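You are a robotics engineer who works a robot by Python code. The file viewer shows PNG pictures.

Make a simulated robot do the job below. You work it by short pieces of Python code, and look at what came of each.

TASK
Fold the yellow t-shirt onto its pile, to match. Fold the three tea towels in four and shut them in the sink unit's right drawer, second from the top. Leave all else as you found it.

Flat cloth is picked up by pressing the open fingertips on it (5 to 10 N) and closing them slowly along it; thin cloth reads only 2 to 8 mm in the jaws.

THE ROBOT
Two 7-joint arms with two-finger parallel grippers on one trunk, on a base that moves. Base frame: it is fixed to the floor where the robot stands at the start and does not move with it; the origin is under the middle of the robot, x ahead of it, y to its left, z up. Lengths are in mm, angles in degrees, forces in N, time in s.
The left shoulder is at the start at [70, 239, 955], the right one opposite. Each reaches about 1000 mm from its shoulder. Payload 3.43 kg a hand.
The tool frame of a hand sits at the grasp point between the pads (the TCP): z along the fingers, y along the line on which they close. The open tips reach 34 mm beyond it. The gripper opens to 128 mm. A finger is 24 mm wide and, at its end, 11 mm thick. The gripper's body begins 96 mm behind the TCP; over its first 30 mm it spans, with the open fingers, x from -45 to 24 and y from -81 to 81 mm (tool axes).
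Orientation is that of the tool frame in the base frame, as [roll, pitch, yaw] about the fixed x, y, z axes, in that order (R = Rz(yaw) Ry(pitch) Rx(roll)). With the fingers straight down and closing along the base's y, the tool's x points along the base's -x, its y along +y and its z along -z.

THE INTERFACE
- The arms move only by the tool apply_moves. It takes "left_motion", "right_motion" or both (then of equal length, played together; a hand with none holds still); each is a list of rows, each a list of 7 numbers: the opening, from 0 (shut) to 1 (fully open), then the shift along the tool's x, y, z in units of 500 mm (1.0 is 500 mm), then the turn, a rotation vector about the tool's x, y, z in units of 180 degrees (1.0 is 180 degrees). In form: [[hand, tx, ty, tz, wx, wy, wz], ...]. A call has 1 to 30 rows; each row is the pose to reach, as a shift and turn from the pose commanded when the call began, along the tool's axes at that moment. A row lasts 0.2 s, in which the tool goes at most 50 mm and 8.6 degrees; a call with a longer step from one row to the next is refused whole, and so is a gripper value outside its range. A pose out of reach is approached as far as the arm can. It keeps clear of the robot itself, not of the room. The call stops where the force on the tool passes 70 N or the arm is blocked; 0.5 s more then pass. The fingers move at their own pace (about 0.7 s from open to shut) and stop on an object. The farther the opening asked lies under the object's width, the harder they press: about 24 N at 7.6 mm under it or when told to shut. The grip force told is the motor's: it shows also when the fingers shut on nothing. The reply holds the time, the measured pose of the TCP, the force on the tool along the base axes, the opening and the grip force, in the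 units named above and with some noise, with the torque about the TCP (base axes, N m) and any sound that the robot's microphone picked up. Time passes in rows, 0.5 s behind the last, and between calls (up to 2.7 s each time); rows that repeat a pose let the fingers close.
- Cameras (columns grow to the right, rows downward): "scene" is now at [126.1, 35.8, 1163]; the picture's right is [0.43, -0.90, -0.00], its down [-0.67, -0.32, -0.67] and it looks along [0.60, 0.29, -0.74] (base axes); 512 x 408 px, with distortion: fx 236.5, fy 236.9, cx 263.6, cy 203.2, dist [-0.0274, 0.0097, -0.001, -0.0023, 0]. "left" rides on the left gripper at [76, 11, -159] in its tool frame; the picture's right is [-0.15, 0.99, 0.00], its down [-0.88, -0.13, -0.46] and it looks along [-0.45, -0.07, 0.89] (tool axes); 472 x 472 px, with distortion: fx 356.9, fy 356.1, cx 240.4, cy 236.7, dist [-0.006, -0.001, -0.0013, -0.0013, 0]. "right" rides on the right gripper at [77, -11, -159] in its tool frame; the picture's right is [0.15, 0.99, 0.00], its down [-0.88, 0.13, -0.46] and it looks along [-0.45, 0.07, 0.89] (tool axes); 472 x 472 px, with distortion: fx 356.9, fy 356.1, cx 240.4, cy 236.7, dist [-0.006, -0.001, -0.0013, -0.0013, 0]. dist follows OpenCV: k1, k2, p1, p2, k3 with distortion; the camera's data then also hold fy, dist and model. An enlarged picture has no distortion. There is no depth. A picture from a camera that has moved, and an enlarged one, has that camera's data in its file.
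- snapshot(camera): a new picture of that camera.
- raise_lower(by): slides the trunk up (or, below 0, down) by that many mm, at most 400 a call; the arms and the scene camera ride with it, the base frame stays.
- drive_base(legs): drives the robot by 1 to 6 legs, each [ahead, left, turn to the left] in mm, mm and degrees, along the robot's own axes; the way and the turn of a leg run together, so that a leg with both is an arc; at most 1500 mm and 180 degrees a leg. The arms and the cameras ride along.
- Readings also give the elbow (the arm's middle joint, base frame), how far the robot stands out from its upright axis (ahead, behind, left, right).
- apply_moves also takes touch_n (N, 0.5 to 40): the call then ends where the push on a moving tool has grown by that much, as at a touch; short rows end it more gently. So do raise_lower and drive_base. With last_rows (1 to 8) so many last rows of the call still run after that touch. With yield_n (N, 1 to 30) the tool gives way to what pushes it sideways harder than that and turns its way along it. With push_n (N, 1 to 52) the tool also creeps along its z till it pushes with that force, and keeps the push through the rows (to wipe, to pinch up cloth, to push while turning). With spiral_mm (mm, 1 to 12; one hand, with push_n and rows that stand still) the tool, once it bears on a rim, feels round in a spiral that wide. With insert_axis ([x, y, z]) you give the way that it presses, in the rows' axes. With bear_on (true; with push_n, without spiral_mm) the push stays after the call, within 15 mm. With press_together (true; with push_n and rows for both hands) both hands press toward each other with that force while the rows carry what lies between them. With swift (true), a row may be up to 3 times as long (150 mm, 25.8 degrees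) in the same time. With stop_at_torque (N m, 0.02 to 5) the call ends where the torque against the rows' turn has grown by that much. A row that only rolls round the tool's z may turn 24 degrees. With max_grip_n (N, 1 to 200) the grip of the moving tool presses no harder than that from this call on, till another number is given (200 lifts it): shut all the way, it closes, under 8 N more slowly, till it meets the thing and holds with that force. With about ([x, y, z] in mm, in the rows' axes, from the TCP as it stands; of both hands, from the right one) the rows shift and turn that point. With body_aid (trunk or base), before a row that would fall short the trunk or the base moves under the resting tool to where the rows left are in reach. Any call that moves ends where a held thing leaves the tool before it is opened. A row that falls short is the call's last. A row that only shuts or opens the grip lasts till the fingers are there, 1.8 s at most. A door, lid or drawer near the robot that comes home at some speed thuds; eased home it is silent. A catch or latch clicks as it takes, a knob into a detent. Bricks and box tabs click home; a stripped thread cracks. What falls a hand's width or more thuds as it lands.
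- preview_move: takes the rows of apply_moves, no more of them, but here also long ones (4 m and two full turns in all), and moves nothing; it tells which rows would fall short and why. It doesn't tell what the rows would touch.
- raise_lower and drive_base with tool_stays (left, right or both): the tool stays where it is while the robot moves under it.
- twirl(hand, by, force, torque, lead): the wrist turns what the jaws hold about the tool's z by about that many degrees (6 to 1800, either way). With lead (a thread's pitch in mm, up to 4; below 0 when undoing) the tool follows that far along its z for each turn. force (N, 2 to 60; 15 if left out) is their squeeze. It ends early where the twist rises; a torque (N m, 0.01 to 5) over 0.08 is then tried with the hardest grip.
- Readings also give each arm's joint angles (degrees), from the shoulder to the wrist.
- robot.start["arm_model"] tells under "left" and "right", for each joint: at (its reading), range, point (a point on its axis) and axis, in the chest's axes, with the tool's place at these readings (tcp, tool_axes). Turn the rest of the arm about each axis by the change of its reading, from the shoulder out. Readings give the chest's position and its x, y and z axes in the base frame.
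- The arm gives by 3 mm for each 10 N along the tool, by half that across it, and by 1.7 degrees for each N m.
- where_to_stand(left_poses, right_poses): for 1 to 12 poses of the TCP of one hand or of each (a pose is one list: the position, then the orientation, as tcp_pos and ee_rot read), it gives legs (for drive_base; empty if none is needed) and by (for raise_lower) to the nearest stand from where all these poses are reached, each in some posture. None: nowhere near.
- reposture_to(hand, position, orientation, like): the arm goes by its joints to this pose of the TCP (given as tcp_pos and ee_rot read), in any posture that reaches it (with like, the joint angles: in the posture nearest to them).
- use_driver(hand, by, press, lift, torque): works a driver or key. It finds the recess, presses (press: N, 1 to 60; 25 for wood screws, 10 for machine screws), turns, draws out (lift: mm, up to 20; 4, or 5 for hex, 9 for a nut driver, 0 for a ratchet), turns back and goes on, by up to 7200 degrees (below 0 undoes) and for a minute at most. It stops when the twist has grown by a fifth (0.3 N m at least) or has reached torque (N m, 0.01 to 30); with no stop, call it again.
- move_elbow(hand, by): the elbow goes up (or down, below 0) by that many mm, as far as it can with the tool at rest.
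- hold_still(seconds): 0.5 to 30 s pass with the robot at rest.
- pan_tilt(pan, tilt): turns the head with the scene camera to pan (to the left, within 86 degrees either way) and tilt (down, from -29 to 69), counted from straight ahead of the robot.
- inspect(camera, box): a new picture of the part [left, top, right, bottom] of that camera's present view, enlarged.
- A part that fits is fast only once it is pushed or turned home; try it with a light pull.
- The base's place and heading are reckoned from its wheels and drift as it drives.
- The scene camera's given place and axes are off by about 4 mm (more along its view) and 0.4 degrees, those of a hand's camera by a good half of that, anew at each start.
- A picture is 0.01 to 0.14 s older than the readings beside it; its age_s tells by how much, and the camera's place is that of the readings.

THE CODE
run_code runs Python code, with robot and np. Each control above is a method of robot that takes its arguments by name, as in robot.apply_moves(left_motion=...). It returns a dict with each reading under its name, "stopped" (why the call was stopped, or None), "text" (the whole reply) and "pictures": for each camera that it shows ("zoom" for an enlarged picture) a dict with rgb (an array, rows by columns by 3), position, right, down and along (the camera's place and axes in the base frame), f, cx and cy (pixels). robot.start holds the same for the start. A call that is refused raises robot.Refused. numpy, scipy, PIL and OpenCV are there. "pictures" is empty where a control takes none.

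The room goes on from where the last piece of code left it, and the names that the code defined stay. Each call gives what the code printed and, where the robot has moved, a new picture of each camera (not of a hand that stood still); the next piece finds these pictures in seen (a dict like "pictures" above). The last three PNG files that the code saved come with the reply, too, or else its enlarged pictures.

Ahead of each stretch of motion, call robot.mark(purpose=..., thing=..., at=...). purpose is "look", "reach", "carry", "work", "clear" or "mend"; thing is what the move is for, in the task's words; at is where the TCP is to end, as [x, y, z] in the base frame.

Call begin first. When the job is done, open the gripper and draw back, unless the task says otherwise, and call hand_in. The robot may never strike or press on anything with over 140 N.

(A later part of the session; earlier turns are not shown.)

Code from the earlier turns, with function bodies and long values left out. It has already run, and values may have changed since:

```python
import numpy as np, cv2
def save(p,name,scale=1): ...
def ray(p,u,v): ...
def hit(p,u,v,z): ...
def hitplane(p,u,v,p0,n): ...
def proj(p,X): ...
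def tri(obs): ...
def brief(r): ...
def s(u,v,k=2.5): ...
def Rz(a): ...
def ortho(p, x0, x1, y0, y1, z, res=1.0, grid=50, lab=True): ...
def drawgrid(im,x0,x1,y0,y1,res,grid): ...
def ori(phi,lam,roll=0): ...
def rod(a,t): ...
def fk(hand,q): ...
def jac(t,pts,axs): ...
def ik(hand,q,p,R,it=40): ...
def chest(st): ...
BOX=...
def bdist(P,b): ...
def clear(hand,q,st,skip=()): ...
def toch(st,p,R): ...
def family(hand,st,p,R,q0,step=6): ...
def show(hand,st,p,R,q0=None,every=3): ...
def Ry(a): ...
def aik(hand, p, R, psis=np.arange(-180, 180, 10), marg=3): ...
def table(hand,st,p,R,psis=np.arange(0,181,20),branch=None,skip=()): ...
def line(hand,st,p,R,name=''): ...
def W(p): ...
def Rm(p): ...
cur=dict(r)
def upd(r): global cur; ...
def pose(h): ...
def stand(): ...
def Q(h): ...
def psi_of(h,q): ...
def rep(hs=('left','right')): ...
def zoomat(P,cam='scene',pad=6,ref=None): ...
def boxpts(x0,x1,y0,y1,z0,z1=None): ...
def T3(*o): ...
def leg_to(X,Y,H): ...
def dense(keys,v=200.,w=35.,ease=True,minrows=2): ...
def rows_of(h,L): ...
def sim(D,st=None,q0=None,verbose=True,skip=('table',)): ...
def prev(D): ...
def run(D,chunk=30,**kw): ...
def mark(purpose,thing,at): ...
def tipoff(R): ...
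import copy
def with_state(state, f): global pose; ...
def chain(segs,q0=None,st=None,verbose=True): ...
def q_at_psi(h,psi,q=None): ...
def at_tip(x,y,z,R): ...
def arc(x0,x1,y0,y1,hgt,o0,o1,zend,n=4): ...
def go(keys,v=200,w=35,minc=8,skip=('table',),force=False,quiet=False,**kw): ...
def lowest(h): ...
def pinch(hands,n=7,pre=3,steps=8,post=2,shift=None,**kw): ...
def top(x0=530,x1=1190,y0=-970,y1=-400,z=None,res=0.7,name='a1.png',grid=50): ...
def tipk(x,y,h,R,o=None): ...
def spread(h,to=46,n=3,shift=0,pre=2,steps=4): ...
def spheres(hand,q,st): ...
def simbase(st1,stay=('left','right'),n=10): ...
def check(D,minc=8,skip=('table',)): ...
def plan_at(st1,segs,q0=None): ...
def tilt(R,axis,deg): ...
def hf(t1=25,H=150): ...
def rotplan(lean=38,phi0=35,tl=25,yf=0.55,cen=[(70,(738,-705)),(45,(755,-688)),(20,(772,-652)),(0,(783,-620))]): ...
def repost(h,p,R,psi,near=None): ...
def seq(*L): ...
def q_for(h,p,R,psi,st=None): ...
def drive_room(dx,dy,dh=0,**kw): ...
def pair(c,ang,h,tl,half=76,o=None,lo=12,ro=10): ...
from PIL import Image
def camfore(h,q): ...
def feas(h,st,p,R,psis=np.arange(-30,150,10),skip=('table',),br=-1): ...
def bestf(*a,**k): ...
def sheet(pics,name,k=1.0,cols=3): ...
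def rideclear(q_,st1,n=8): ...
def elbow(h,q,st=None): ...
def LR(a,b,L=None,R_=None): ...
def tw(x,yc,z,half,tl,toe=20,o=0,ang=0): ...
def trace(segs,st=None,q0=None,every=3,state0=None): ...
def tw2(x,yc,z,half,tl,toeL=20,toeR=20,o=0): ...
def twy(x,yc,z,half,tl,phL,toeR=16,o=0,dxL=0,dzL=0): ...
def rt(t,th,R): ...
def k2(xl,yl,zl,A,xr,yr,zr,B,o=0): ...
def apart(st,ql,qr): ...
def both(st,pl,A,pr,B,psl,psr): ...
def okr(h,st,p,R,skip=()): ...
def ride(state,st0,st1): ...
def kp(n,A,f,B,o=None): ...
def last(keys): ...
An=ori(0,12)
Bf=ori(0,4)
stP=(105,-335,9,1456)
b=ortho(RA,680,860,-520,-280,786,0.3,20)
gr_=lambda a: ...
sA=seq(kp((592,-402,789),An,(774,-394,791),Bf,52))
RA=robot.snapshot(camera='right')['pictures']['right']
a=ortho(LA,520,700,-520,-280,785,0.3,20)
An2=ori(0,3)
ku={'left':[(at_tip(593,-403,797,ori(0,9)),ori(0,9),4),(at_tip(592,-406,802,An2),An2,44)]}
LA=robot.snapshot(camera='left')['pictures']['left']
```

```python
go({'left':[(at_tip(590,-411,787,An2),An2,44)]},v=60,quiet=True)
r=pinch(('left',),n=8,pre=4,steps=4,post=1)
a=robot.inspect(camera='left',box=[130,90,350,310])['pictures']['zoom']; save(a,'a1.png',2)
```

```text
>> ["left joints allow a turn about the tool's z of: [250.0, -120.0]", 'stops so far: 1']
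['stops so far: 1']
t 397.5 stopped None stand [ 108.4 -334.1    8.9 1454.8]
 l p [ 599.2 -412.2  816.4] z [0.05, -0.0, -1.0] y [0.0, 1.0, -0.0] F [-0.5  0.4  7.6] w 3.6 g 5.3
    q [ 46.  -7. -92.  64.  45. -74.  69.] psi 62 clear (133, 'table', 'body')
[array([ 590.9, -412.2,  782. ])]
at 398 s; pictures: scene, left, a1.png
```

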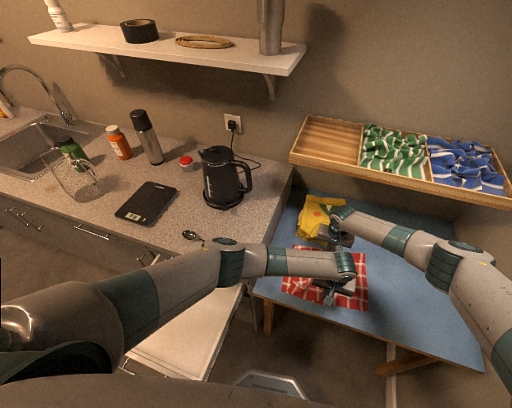

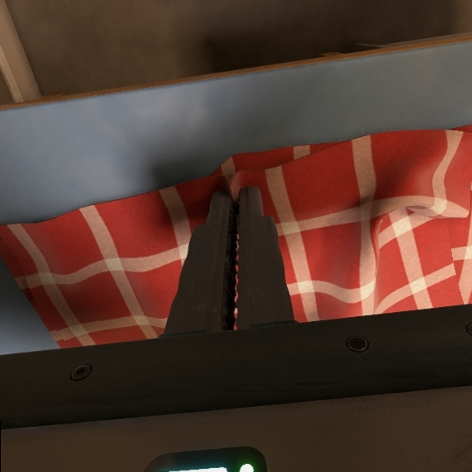

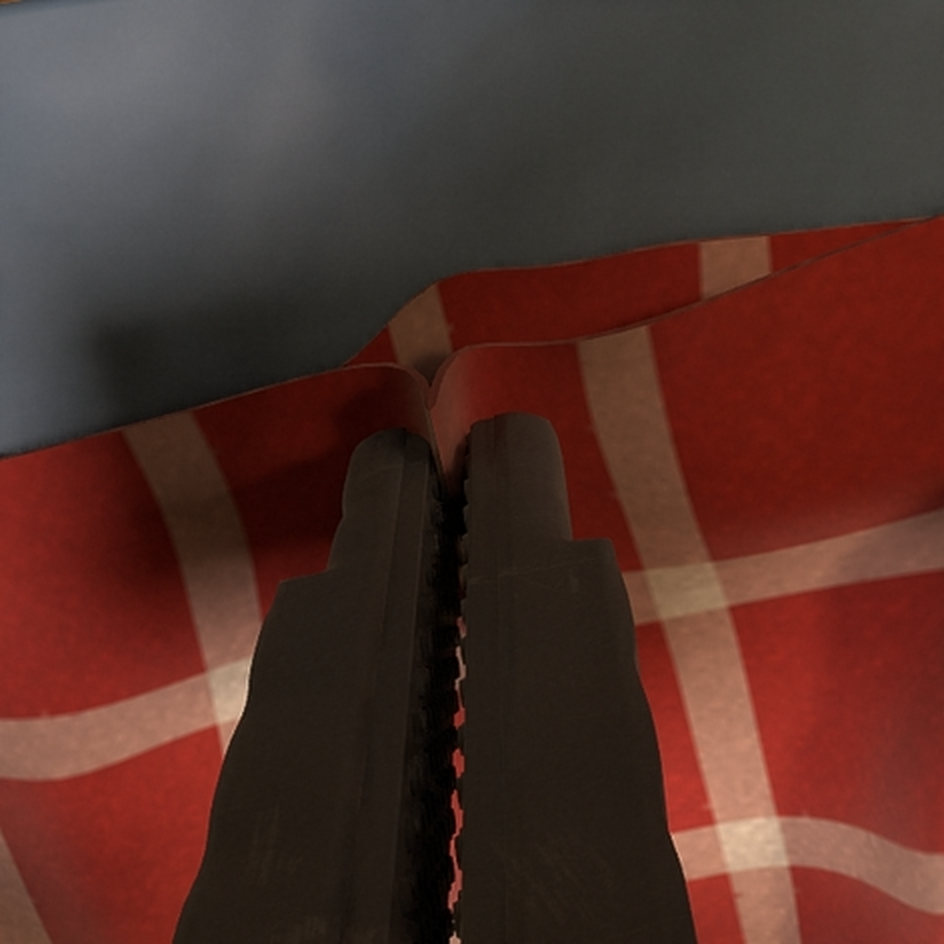

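```python
ku={'left':[(at_tip(598,-412,793,An2),An2,0),(at_tip(611,-411,788,An2),An2,0)]}
D=dense(ku); sim(D)
print(robot.preview_move(left_motion=rows_of('left',D['left']))['text'][:300])
An3=ori(0,10)
ku={'left':[(at_tip(598,-412,793,ori(0,7)),ori(0,7),0),(at_tip(612,-411,788,An3),An3,0)]}
D=dense(ku); sim(D)
```

```text
left rows 2 err 0.1 clear (173, 'counter', 'fore', 0) table (136, 1) psi 63..63 end 63 lim 15 q [ 47.  -8. -91.  61.  46. -73.  66.]
 arms apart (-1, 1)
every row is in reach
left rows 3 err 0.0 clear (168, 'counter', 'fore', 2) table (134, 2) psi 63..64 end 64 lim 17 q [ 46.  -6. -94.  67.  38. -73.  74.]
 arms apart (20, 0)
at 398 s; pictures: scene
```

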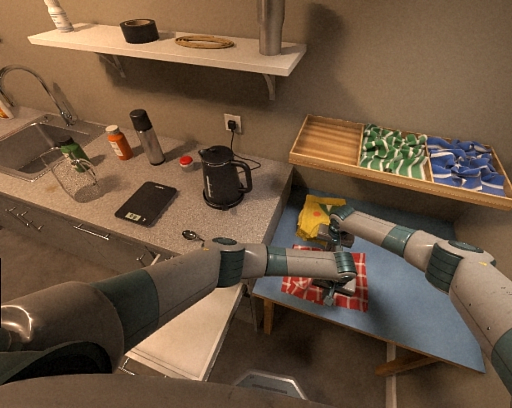

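```python
ku={'left':[(at_tip(598,-412,793,ori(0,7)),ori(0,7),0),(at_tip(612,-411,789,An3),An3,0)]}
go(ku,v=40,quiet=True)
ku={'left':[(at_tip(612,-411,790,An3),An3,22),(at_tip(600,-411,803,ori(0,7)),ori(0,7),44)]}
go(ku,v=50,quiet=True); rep(('left',))
LA=robot.snapshot(camera='left')['pictures']['left']
a=robot.inspect(camera='left',box=[110,70,370,330])['pictures']['zoom']; save(a,'a1.png',2)
Image.fromarray(gr_(ortho(a,530,650,-490,-330,782,0.2,10))).save('a2.png')
```

```text
>> ["left joints allow a turn about the tool's z of: [270.0, -120.0]", 'stops so far: 1']
  >> ["left joints allow a turn about the tool's z of: [260.0, -120.0]", 'stops so far: 1']
t 400.9 stopped None stand [ 109.1 -334.3    8.9 1454.7]
 l p [ 605.7 -412.   838.3] z [0.12, 0.01, -0.99] y [-0.0, 1.0, 0.01] F [-0.2  0.6  0.1] w 43.0 g 0.0
    q [ 46.  -5. -92.  70.  40. -77.  74.] psi 63 clear (153, 'table', 'body')
at 401 s; pictures: scene, left, a1.png, a2.png
```

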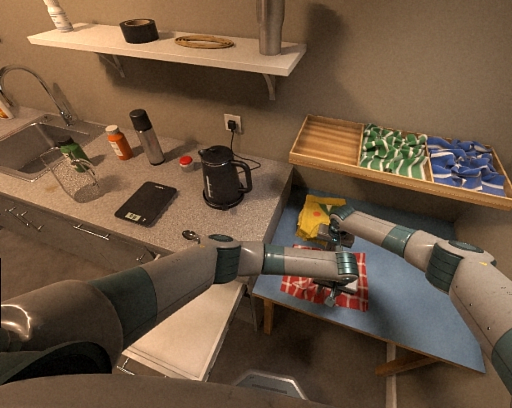

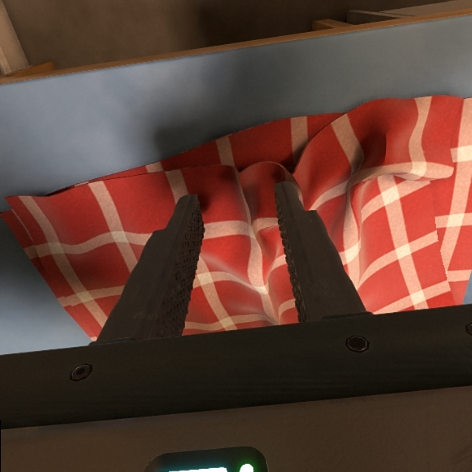

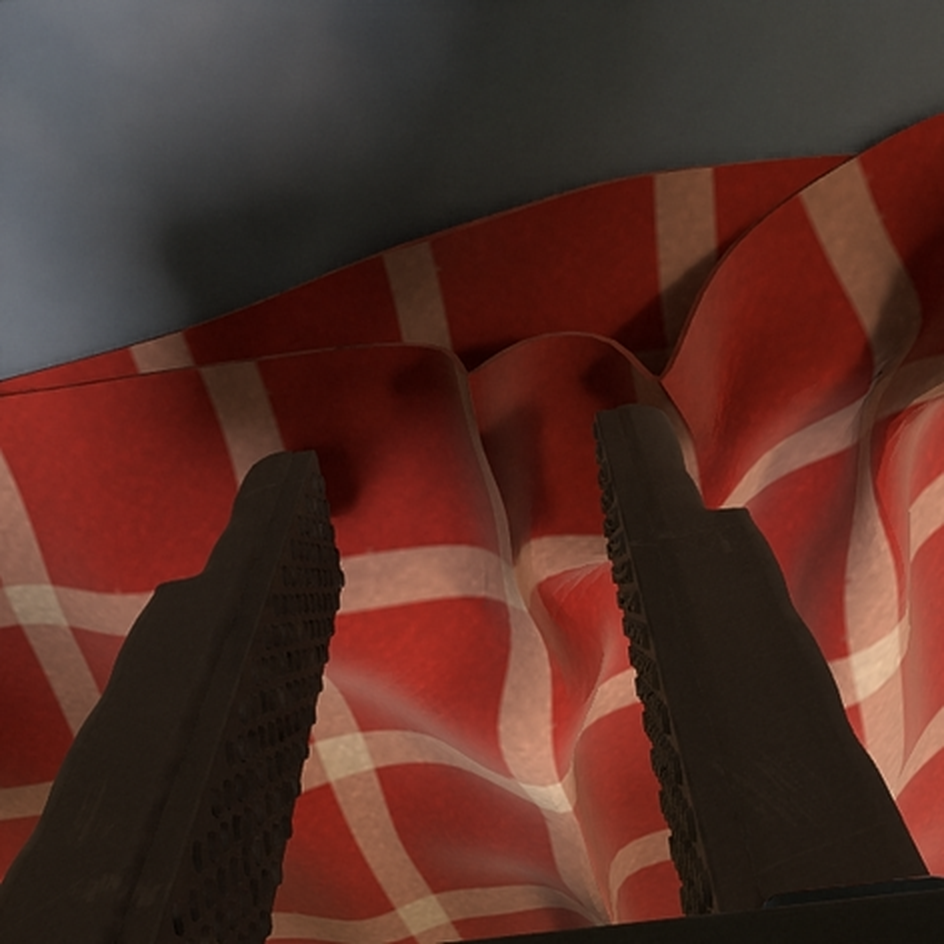

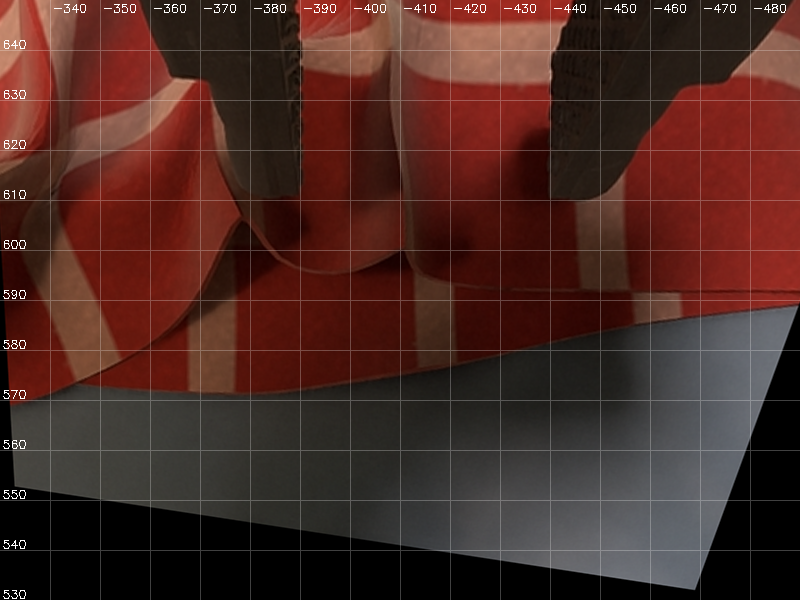

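```python
An4=ori(9,5)
go({'left':[(at_tip(582,-410,800,An4),An4,44),(at_tip(580,-410,786,An4),An4,44)]},v=60,quiet=True)
r=pinch(('left',),n=7,pre=3,steps=4,post=1)
a=robot.inspect(camera='left',box=[130,90,350,310])['pictures']['zoom']; save(a,'a1.png',2)
```

```text
>> ["left joints allow a turn about the tool's z of: [270.0, -110.0]", 'stops so far: 1']
['stops so far: 1']
t 409.3 stopped None stand [ 108.5 -334.1    8.9 1454.7]
 l p [ 588.  -409.8  815.9] z [0.09, 0.0, -1.0] y [-0.15, 0.99, -0.01] F [0.4 0.2 7.1] w 4.2 g 6.1
    q [ 44.  -5. -91.  68.  40. -76.  80.] psi 60 clear (132, 'table', 'body')
[array([ 581.2, -411.2,  781.2])]
at 409 s; pictures: scene, left, a1.png
```

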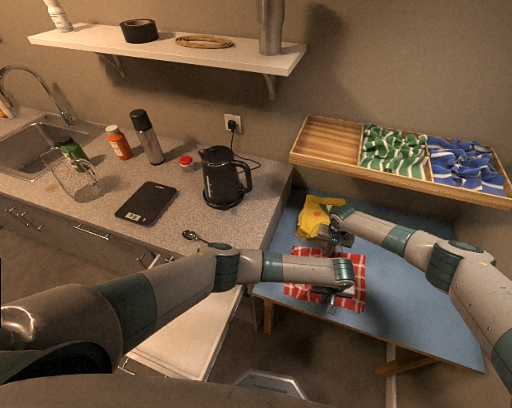

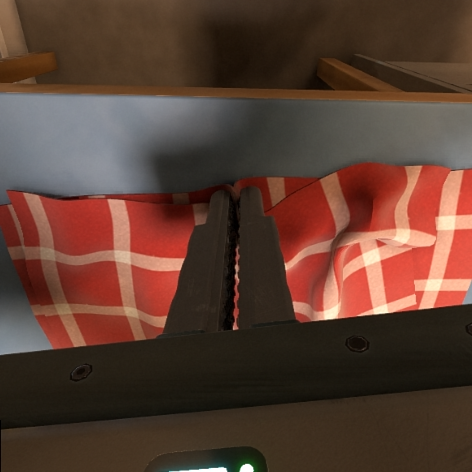

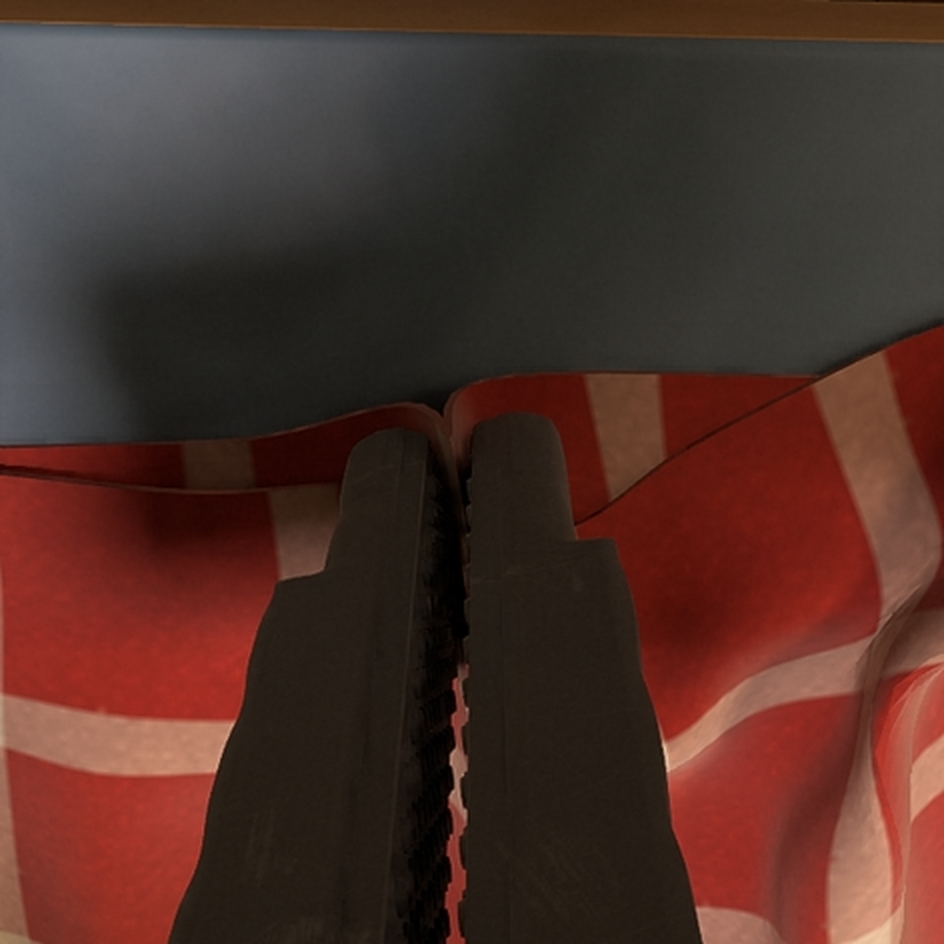

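```python
mark('work','red tea towel',(580,-405,1035))
go(seq(kp((581,-411,787),An4,(775.5,-393.3,787),Bf,0)),v=15,quiet=True)
print(cur['left_width'],cur['left_grasp_force'],cur['right_width'],cur['right_grasp_force'])
sB=seq(kp((578,-408,880),ori(6,8),(771,-392,880),ori(3,6),0),kp((565,-395,1000),ori(3,11),(757,-385,1000),ori(3,9),0))
go(sB,v=120)
Z_=zoomat(boxpts(530,800,-520,-270,800,1020)); save(Z_,'a2.png',2)
LA=robot.snapshot(camera='left')['pictures']['left']; RA=robot.snapshot(camera='right')['pictures']['right']
Image.fromarray(np.hstack([LA['rgb'],RA['rgb']])).resize((1888,944),Image.LANCZOS).save('hands.png')
```

```text
>> ["left joints allow a turn about the tool's z of: [270.0, -110.0]", "right joints allow a turn about the tool's z of: [140.0, -230.0]", 'stops so far: 1']
4.2 6.3 2.1 24.9
left rows 12 err 0.0 clear (163, 'counter', 'fore', 0) table (137, 0) psi 60..62 end 62 lim 13 q [  56.    0.  -85.  104.   46. -102.   91.]
right rows 12 err 0.0 clear (52, 'shelf', 'wrist', 3) table (136, 0) psi 84..85 end 84 lim 34 q [ 68.  31. -87.  94.  62. -81.  71.]
 arms apart (32, 0)
  >> ["left joints allow a turn about the tool's z of: [290.0, -100.0]", "right joints allow a turn about the tool's z of: [130.0, -250.0]", 'stops so far: 1']
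t 413.6 stopped None stand [ 110.3 -334.5    8.9 1455.5]
 l p [ 568.6 -396.4 1034.8] z [0.19, 0.02, -0.98] y [-0.06, 1.0, 0.01] F [-0.1  0.2 -0.7] w 4.2 g 5.4
    q [  56.   -0.  -85.  104.   46. -102.   91.] psi 62 clear (221, 'kettle', 'elbow')
 r p [ 762.7 -383.3 1034.9] z [0.15, 0.01, -0.99] y [-0.05, 1.0, -0.0] F [ 1.6 -0.8 -0.4] w 2.1 g 23.6
    q [ 68.  31. -86.  95.  62. -82.  71.] psi 83 clear (81, 'shelf', 'body')
at 415 s; pictures: scene, right, left, a2.png, hands.png
```

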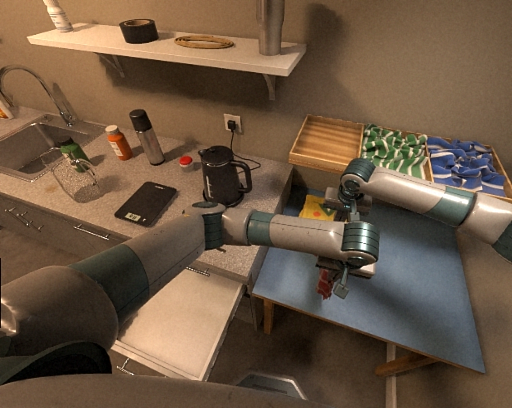

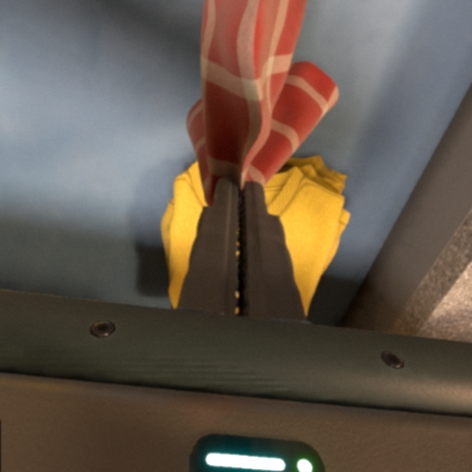

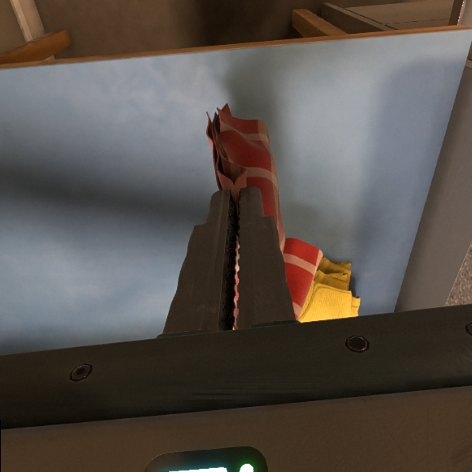

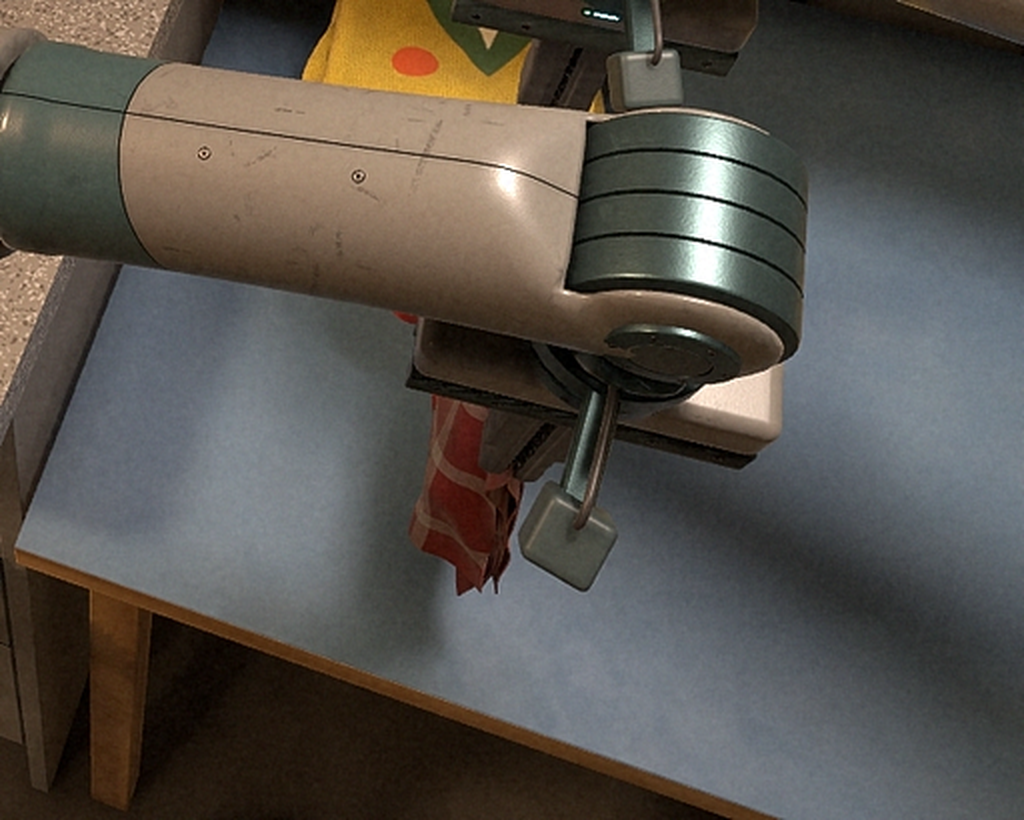

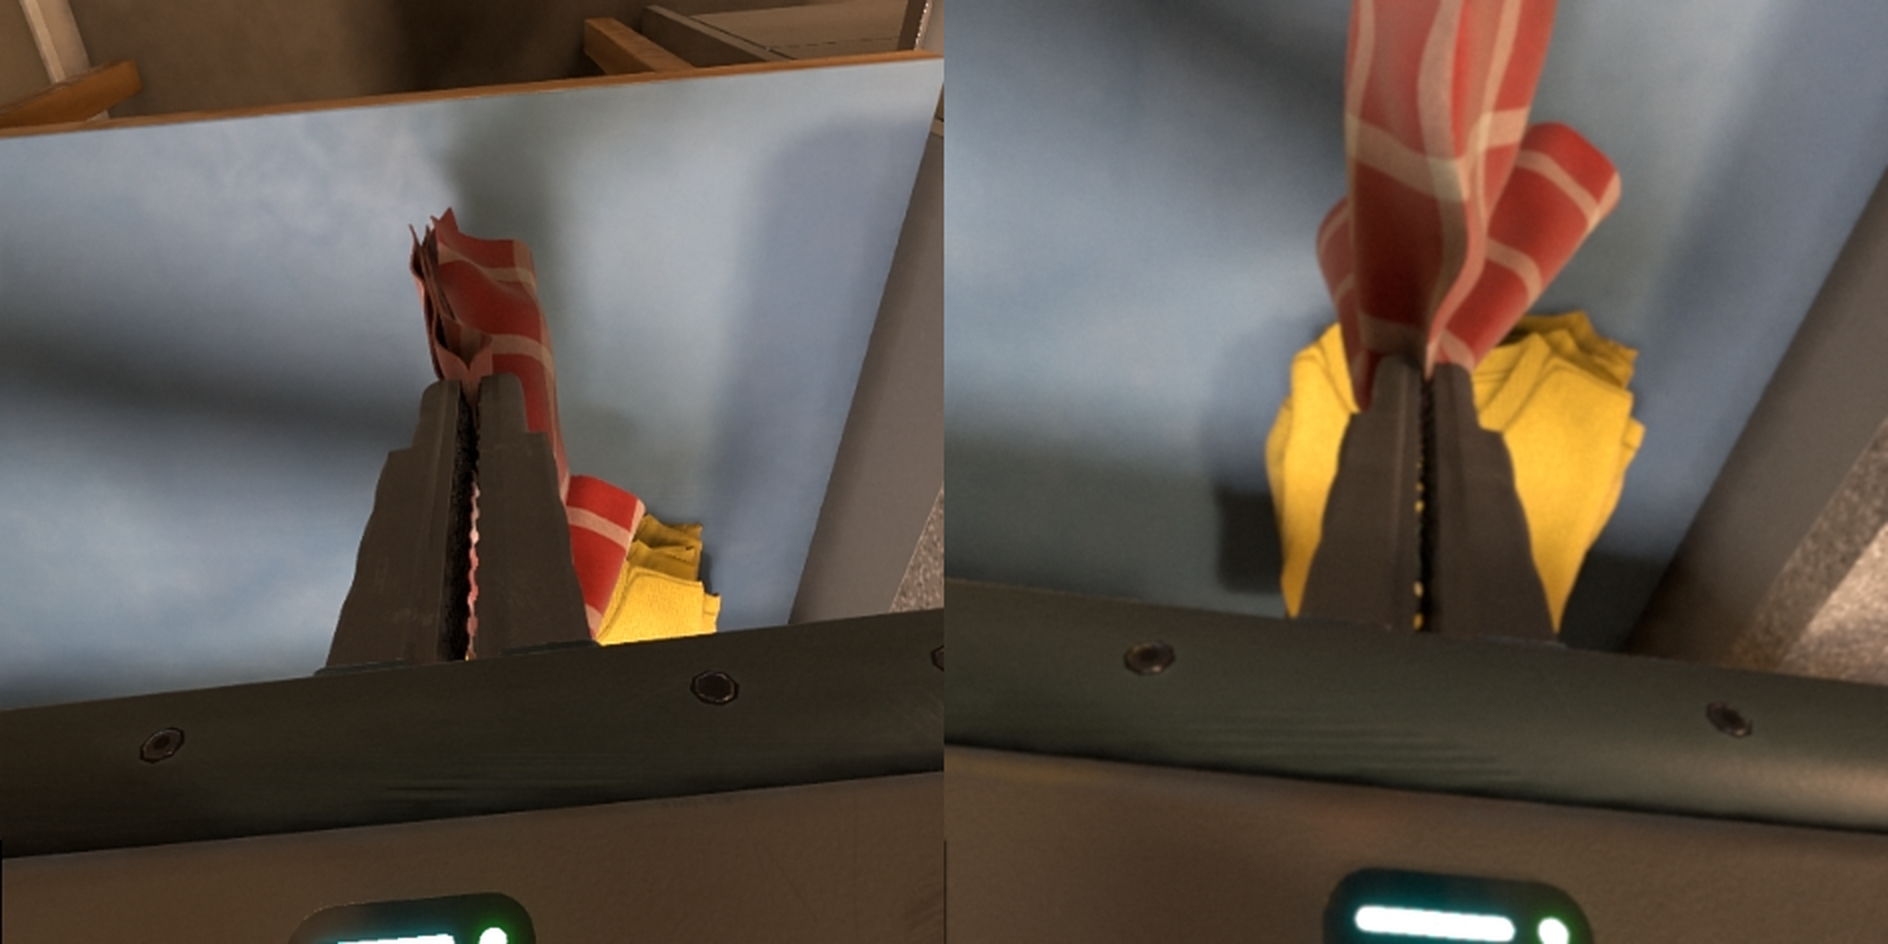

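```python
mark('carry','red tea towel',(300,215,845))
sB=seq(kp((555,-368,1105),ori(-8,13),(745,-396,1105),ori(-8,11),0))
go(sB,v=120,max_grip_n=200)
stD=(60,-270,58,1456)
q1={h:Q(h) for h in ('left','right')}; stt={h:(*pose(h),0) for h in q1}
for u in (0.25,0.5,0.75,1):
    st=np.array(stand())+(np.array(stD)-stand())*u; print([clear(h,q1[h],st) for h in q1],[ride(stt,stand(),st)[h][0].round() for h in q1])
r=upd(robot.drive_base(legs=[leg_to(*stD[:3])])); rep()
Zd=zoomat(boxpts(200,580,-110,370,615,720)); save(Zd,'a1.png',2)
```

```text
left rows 8 err 0.0 clear (201, 'kettle', 'elbow', 6) table (348, 0) psi 62..65 end 65 lim 7 q [  64.    3.  -80.  117.   56. -108.   87.]
right rows 8 err 0.1 clear (81, 'shelf', 'body', 0) table (350, 0) psi 81..83 end 81 lim 23 q [ 75.  34. -82. 104.  67. -92.  86.]
 arms apart (39, 4)
  >> ["left joints allow a turn about the tool's z of: [280.0, -90.0]", "right joints allow a turn about the tool's z of: [100.0, -260.0]", 'stops so far: 1']
t 417.0 stopped None stand [ 110.5 -334.4    8.9 1455.3]
 l p [ 557.  -367.8 1140.5] z [0.22, -0.03, -0.98] y [0.14, 0.99, -0.0] F [-0.1  0.2 -0.5] w 4.2 g 6.2
    q [  73.    4.  -88.  117.   62. -100.   93.] psi 76 clear (210, 'kettle', 'elbow')
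 r p [ 747.8 -396.7 1140.8] z [0.19, -0.03, -0.98] y [0.14, 0.99, -0.0] F [ 1.1 -0.7 -0.4] w 2.1 g 24.0
    q [ 76.  34. -82. 105.  67. -92.  86.] psi 82 clear (127, 'shelf', 'body')
[(271, 'kettle', 'elbow'), (141, 'shelf', 'body')] [array([ 541., -256., 1141.]), array([ 734., -244., 1141.])]
[(318, 'kettle', 'body'), (156, 'kettle', 'body')] [array([ 505., -147., 1141.]), array([ 691.,  -94., 1141.])]
[(328, 'kettle', 'body'), (155, 'kettle', 'body')] [array([ 450.,  -45., 1141.]), array([ 620.,   46., 1141.])]
[(352, 'counter', 'body'), (191, 'shelf', 'elbow')] [array([ 378.,   45., 1141.]), array([ 525.,  170., 1142.])]
t 419.9 stopped None stand [  64.9 -269.7   58.8 1455.3]
 l p [ 378.4   49.5 1140.7] z [0.17, 0.15, -0.97] y [-0.67, 0.75, 0.0] F [-0.4 -0.  -0.2] w 4.2 g 6.3
    q [  73.    4.  -88.  117.   62. -100.   93.] psi 76 clear (350, 'counter', 'body')
 r p [ 523.5  177.4 1140.7] z [0.14, 0.13, -0.98] y [-0.67, 0.75, -0.0] F [1.7 0.6 0.1] w 2.3 g 24.3
    q [ 76.  34. -82. 105.  67. -92.  86.] psi 82 clear (189, 'wshelf', 'elbow')
at 420 s; pictures: scene, right, left, a1.png
```

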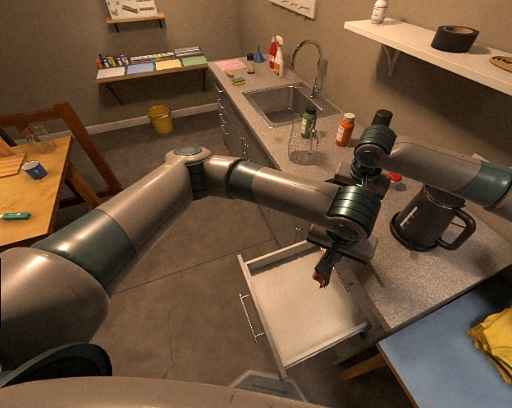

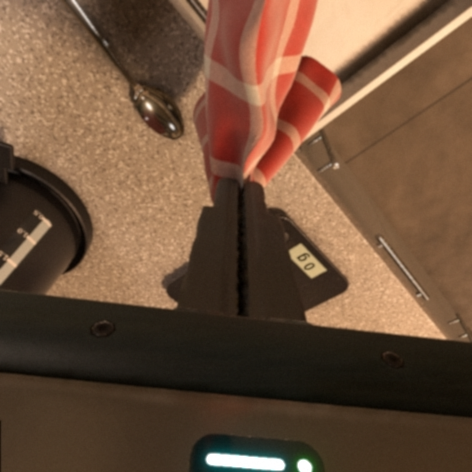

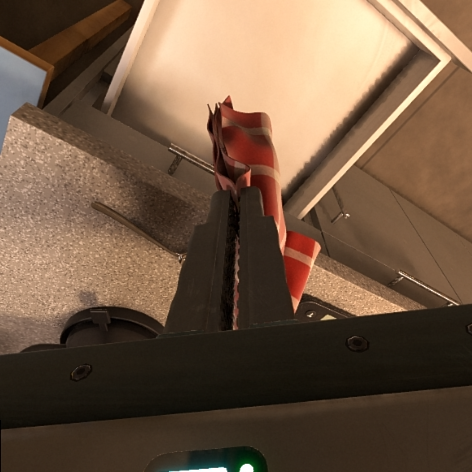

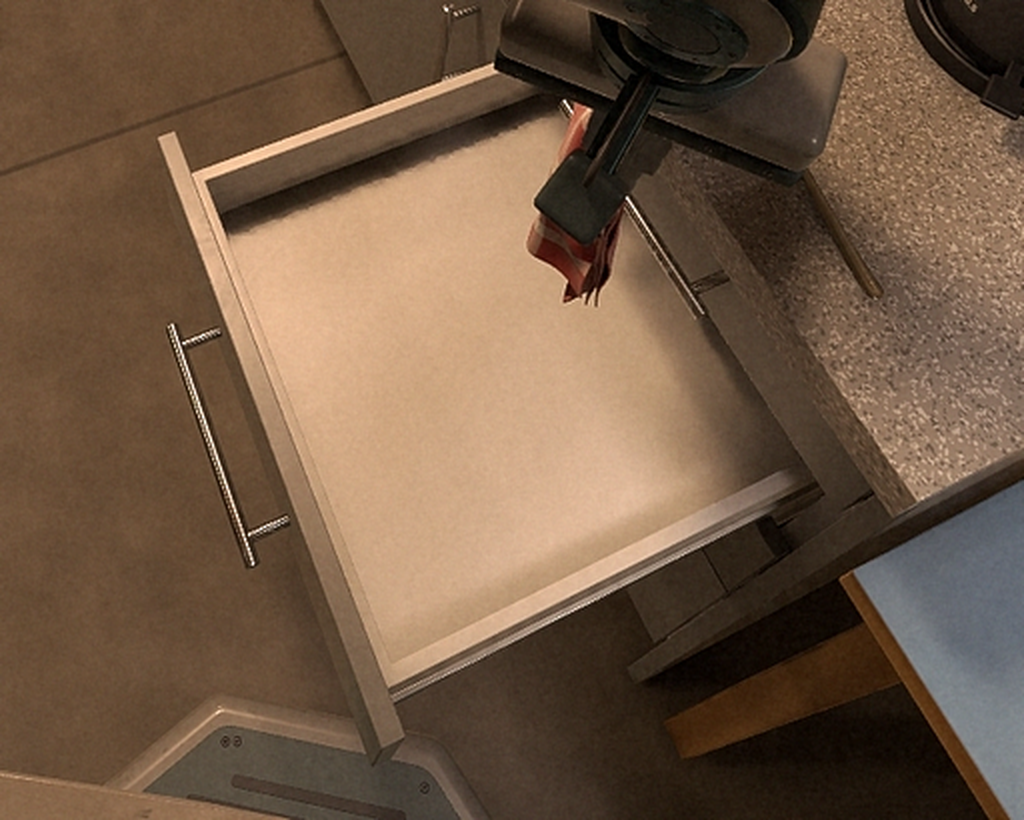

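```python
Lp=seen['left']
print('inner corner',T3((Lp,446,58),(Zd,*s(205,181,2))),'handle end',T3((Lp,171,146),(Zd,*s(702,315,2))),'counter',T3((Lp,17,103),(Zd,*s(917,503,2))))
print('by left cam: corner',Rm(hit(Lp,446,58,692)).round(),'handle',Rm(hit(Lp,171,146,792)).round(),'counter',Rm(hit(Lp,17,103,912)).round(),'front inner',Rm(hit(Lp,375,0,692)).round())
print('by scene',[Rm(hit(Zd,*s(*uv,2),z_)).round() for uv,z_ in (((205,181),692),((392,662),692),((795,468),692),((702,315),792),((917,503),912),((222,215),615))])
Ad=ori(0,9); Bd=ori(0,9)
sC=seq(kp((300,150,1060),ori(18,10),(481,205,1060),ori(18,10),0),kp((292,275,900),Ad,(481,275,900),Bd,0),kp((292,290,795),Ad,(481,290,795),Bd,0))
sD=seq(kp((292,215,705),rt((1,0,0),12,Ad),(481,215,705),rt((1,0,0),12,Bd),0),kp((292,135,632),rt((1,0,0),18,Ad),(481,135,632),rt((1,0,0),18,Bd),0))
trace([sC,sD],every=3); chain([sC,sD]);
```

```text
inner corner ([223.7, 328.0, 720.8], [1.4, 1.4]) handle end ([508.2, 38.0, 841.5], [2.8, 2.8]) counter ([519.2, -120.0, 915.1], [8.9, 8.9])
by left cam: corner [220. 344. 692.] handle [530.  43. 792.] counter [ 511. -121.  912.] front inner [229. 195. 692.]
by scene [array([227., 344., 692.]), array([234., -56., 692.]), array([580., -54., 692.]), array([535.,  50., 792.]), array([ 531., -118.,  912.]), array([240., 343., 615.])]
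0  |l [ 373   55 1140] q[ 73   5 -88 118  62 -99  91] psi77 cf31 349counter/body |r [ 521  179 1140] q[ 75  33 -82 104  67 -92  88] psi82 cf32 190shelf/elbow
3  |l [ 312  127 1110] q[ 73  20 -90 121  63 -89  65] psi81 cf25 361counter/body |r [ 488  198 1110] q[ 72  27 -82  99  65 -95 106] psi80 cf35 183kettle2/elbow
6  |l [ 299  215 1038] q[ 70  27 -94 108  65 -75  32] psi87 cf22 318counter/body |r [ 485  237 1038] q[ 67  20 -83  84  60 -91 116] psi78 cf38 167kettle/elbow
9  |l [297 275 937] q[ 65  27 -97  90  65 -64  11] psi90 cf29 257counter/body |r [486 275 937] q[ 62  11 -84  62  56 -81 113] psi76 cf40 137counter/body
12  |l [297 290 838] q[ 58  22 -99  74  64 -54   2] psi91 cf33 207dpanel/body |r [486 289 838] q[ 56   0 -85  35  56 -68 102] psi75 cf40 48counter/body
13  |l [297 290 830] q[ 57  21 -99  73  64 -54   2] psi91 cf33 200dpanel/body |r [486 290 830] q[ 56  -2 -85  32  56 -66 100] psi75 cf40 42counter/body

0  |l [297 286 825] q[ 57  21 -99  73  62 -53   3] psi91 cf33 194dpanel/body |r [486 286 825] q[ 55   0 -85  34  55 -66 102] psi75 cf40 38counter/body
3  |l [297 225 756] q[  49   16 -104   73   40  -53   22] psi88 cf34 116dpanel/body |r [486 225 756] q[ 47  11 -89  52  44 -55 117] psi78 cf45 23counter/body
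6  |l [297 145 683] q[  39    8 -107   65   22  -54   34] psi79 cf34 40dpanel/body |r [486 145 683] q[ 38  18 -90  57  29 -43 129] psi81 cf47 16h1/body
8  |l [297 124 665] q[  37    6 -108   62   18  -54   36] psi76 cf35 26dpanel/body |r [486 124 665] q[ 36  19 -90  57  25 -40 132] psi81 cf48 16h1/body

left rows 14 err 0.1 clear (200, 'dpanel', 'body', 13) table (460, 13) psi 77..91 end 91 lim 16 q [ 57.  21. -99.  73.  64. -54.   2.]
right rows 14 err 0.1 clear (42, 'counter', 'body', 13) table (383, 12) psi 75..82 end 75 lim 20 q [ 56.  -2. -85.  32.  56. -66. 100.]
 arms apart (27, 5)
left rows 9 err 0.1 clear (26, 'dpanel', 'body', 8) table (268, 8) psi 76..91 end 76 lim 29 q [  37.    6. -108.   62.   18.  -54.   36.]
right rows 9 err 0.1 clear (16, 'h1', 'body', 5) table (170, 8) psi 75..81 end 81 lim 23 q [ 36.  19. -90.  57.  25. -40. 132.]
 arms apart (29, 0)
at 420 s; pictures: none, as the robot has not moved
```

```python
BOX0=copy.deepcopy(BOX)
def shiftbox(dx,dy):
    for k,(a,b) in BOX0.items(): BOX[k]=([a[0]+dx,a[1]+dy,a[2]],[b[0]+dx,b[1]+dy,b[2]])
shiftbox(-11,10)
XN,XF=281,470
sC=seq(kp((292,150,1065),ori(18,10),(473,205,1065),ori(18,10),0),kp((XN,255,920),Ad,(XF,255,920),Bd,0),kp((XN,272,800),Ad,(XF,272,800),Bd,0))
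mark('carry','red tea towel',(XF,125,660)); go(sC,v=150)
Zd=zoomat(boxpts(220,560,50,350,615,820)); save(Zd,'a1.png',2)
```

```text
left rows 18 err 0.1 clear (205, 'dpanel', 'body', 17) table (439, 17) psi 76..91 end 91 lim 16 q [ 57.  23. -99.  78.  61. -55.   6.]
right rows 18 err 0.1 clear (46, 'counter', 'body', 17) table (365, 17) psi 76..82 end 76 lim 19 q [ 55.   3. -86.  44.  54. -69. 107.]
 arms apart (28, 8)
  >> ["left joints allow a turn about the tool's z of: [190.0, -220.0]", "right joints allow a turn about the tool's z of: [70.0, -280.0]", 'stops so far: 1']
t 425.5 stopped None stand [  62.1 -267.5   58.8 1454.7]
 l p [285.2 272.2 834.5] z [0.16, 0.0, -0.99] y [0.0, 1.0, 0.0] F [-0.1 -0.1  0.5] w 4.2 g 5.8
    q [ 57.  23. -99.  79.  60. -56.   7.] psi 90 clear (208, 'dpanel', 'body')
 r p [474.3 272.3 834.9] z [0.16, 0.0, -0.99] y [-0.0, 1.0, 0.0] F [ 0.9  0.7 -0.8] w 2.1 g 23.8
    q [ 55.   4. -85.  46.  52. -71. 108.] psi 75 clear (50, 'counter', 'body')
at 426 s; pictures: scene, right, left, a1.png
```

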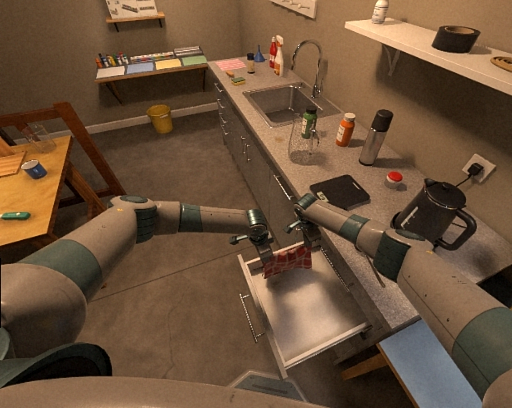

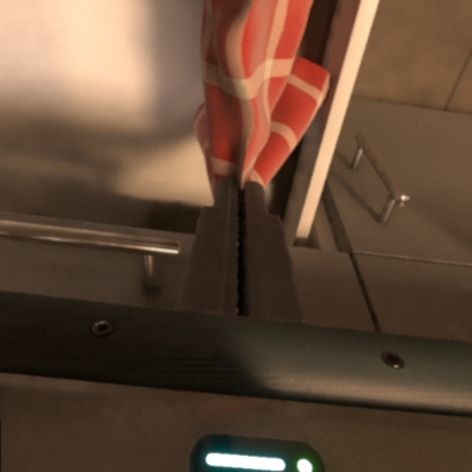

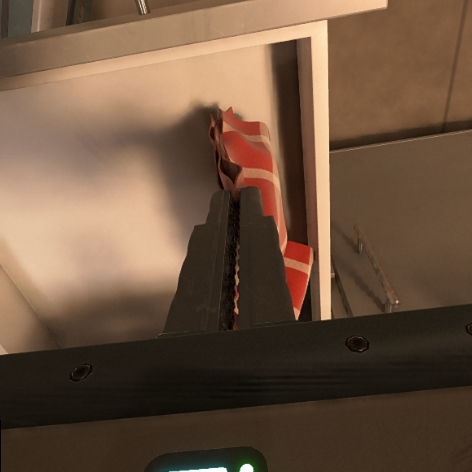

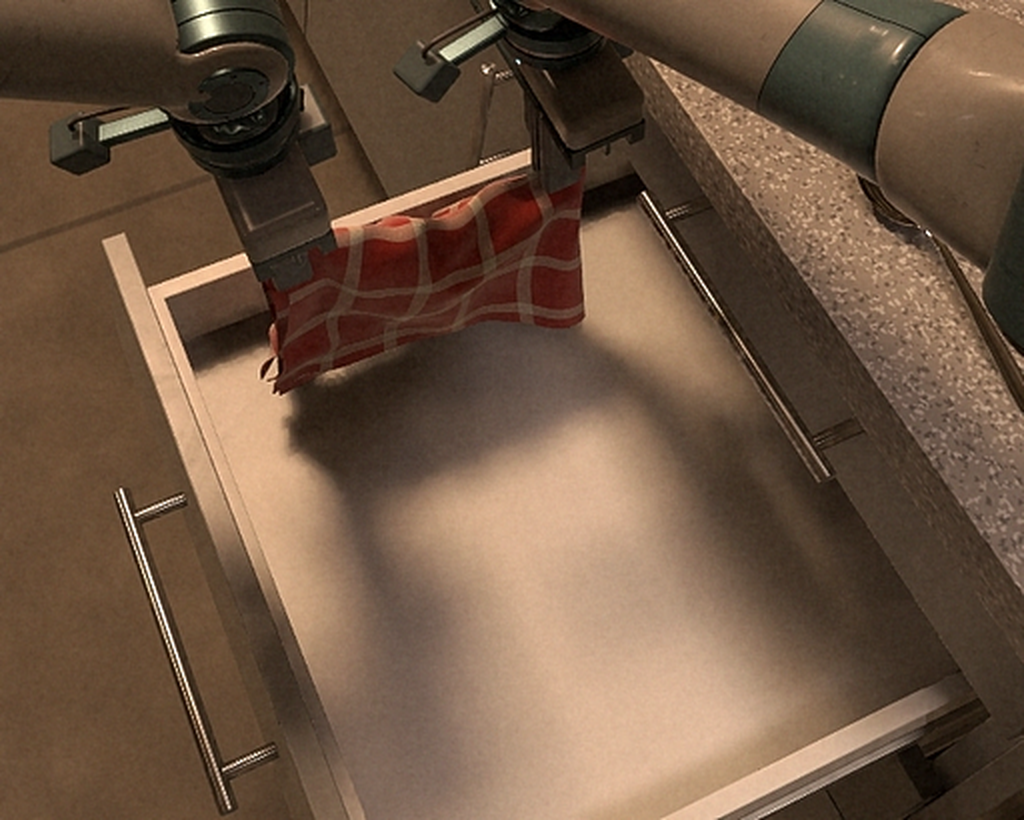

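```python
Rp=seen['right']; Lp=seen['left']
print('handle end',T3((Rp,180,247),(Zd,*s(645,195,2))),Rm(hit(Rp,180,247,792)).round(),Rm(hit(Rp,0,229,792)).round())
print('corner top',T3((Lp,311,36),(Zd,*s(165,298,2))),'tail',T3((Lp,210,115),(Zd,*s(280,392,2))), 'floor corner',[Rm(hit(Lp,272,44,z_)).round() for z_ in (605,615,625)])
def kd(y,z,ro): A=rt((1,0,0),ro,Ad); return kp((XN,y,z),A,(XF,y,z),A,0)
sD=seq(kd(255,768,3),kd(212,738,9),kd(160,685,15),kd(118,640,19))
mark('carry','red tea towel',(XF,105,660)); go(sD,v=90)
Zd=zoomat(boxpts(220,560,50,350,615,720)); save(Zd,'a1.png',2)
```

```text
handle end ([521.8, 240.6, 805.0], [4.9, 4.9]) [527. 237. 792.] [531. 119. 792.]
corner top ([223.7, 331.2, 717.3], [1.4, 1.4]) tail ([275.3, 253.6, 685.6], [3.6, 3.6]) floor corner [array([240., 315., 605.]), array([238., 314., 615.]), array([237., 313., 625.])]
left rows 16 err 0.1 clear (30, 'dpanel', 'body', 15) table (250, 15) psi 73..90 end 73 lim 30 q [  36.    7. -107.   67.   15.  -59.   39.]
right rows 16 err 0.1 clear (16, 'h1', 'body', 11) table (141, 15) psi 74..79 end 79 lim 27 q [ 33.  22. -88.  65.  20. -43. 135.]
 arms apart (28, 0)
  >> ["left joints allow a turn about the tool's z of: [240.0, -190.0]", "right joints allow a turn about the tool's z of: [110.0, -360.0]", 'stops so far: 1']
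t 430.2 stopped None stand [  62.4 -270.    58.8 1455.4]
 l p [286.4 106.5 673.4] z [0.16, 0.32, -0.93] y [-0.0, 0.95, 0.32] F [-0.6  0.2  0.7] w 4.2 g 5.6
    q [  36.    7. -107.   67.   15.  -59.   39.] psi 73 clear (33, 'dpanel', 'body')
 r p [474.  106.1 673.9] z [0.15, 0.32, -0.94] y [-0.0, 0.95, 0.32] F [1.6 0.6 0.3] w 2.1 g 23.6
    q [ 34.  22. -89.  65.  20. -43. 135.] psi 80 clear (14, 'h1', 'body')
at 430 s; pictures: scene, right, left, a1.png
```

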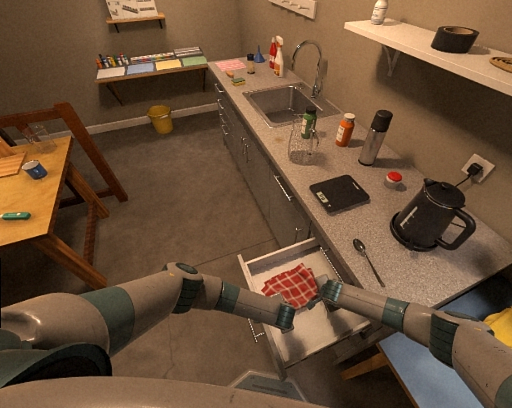

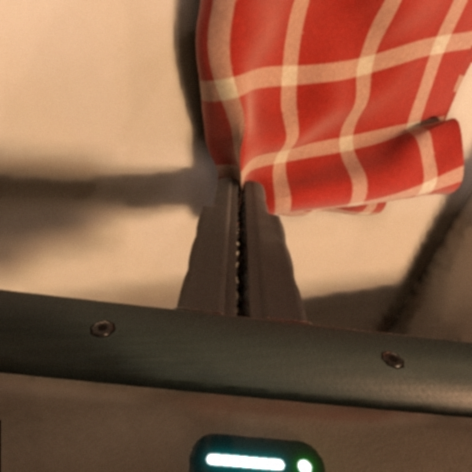

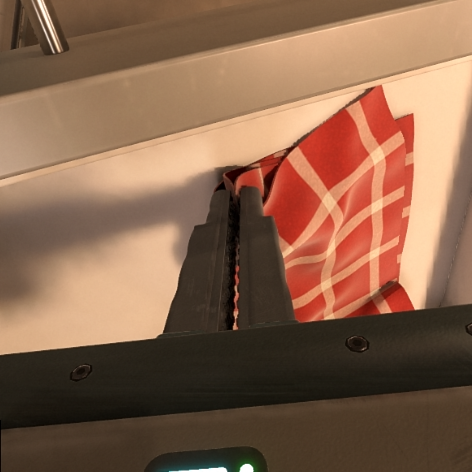

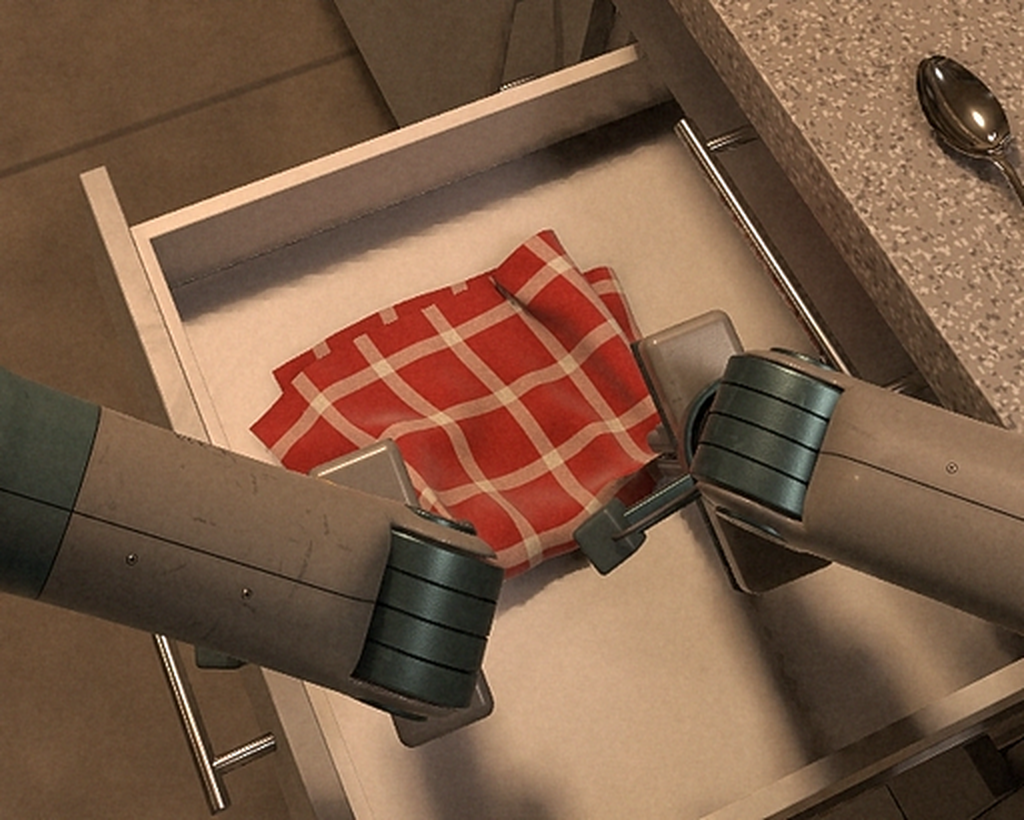

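```python
def kd(y,z,ro,o=0,xn=None,xf=None): A=rt((1,0,0),ro,Ad); return kp((xn or XN,y,z),A,(xf or XF,y,z),A,o)
mark('clear','red tea towel',(XF,60,800))
go(seq(kd(112,640,19,12),kd(100,642,19,30),kd(80,650,18,34),kd(66,700,12,36)),v=70,quiet=True)
go(seq(kd(40,800,4,38,300,475),kp((330,-10,930),ori(10,12),(490,-60,960),ori(10,12),38)),v=170)
Zd=zoomat(boxpts(220,560,50,350,615,720)); save(Zd,'a1.png',2)
Zd=dict(Zd); Image.fromarray(gr_(ortho(Zd,210,560,40,350,630,0.4,20))).save('a2.png')
```

```text
>> ["left joints allow a turn about the tool's z of: [240.0, -190.0]", "right joints allow a turn about the tool's z of: [110.0, -350.0]", 'stops so far: 1']
left rows 12 err 0.1 clear (99, 'dpanel', 'body', 0) table (239, 0) psi 62..70 end 62 lim 24 q [ 48.   9. -93. 115.  38. -91.  54.]
right rows 12 err 0.1 clear (21, 'counter', 'body', 2) table (126, 0) psi 82..87 end 87 lim 12 q [ 52.  50. -89. 132.  44. -93. 132.]
 arms apart (12, 6)
  >> ["left joints allow a turn about the tool's z of: [280.0, -170.0]", "right joints allow a turn about the tool's z of: [70.0, -330.0]", 'stops so far: 1']
t 435.5 stopped None stand [  63.4 -270.7   58.8 1455.2]
 l p [333.6  -8.8 965.6] z [0.2, 0.04, -0.98] y [-0.17, 0.98, 0.0] F [-0.3  0.2  0. ] w 38.0 g 0.0
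    q [ 48.   9. -92. 115.  38. -92.  54.] psi 61 clear (237, 'counter', 'body')
 r p [492.6 -58.8 995.2] z [0.2, 0.04, -0.98] y [-0.18, 0.98, 0.0] F [ 1.9  0.5 -0.6] w 37.2 g 0.1
    q [ 52.  50. -89. 132.  44. -94. 132.] psi 87 clear (110, 'shelf', 'elbow')
at 435 s; pictures: scene, right, left, a1.png, a2.png
```

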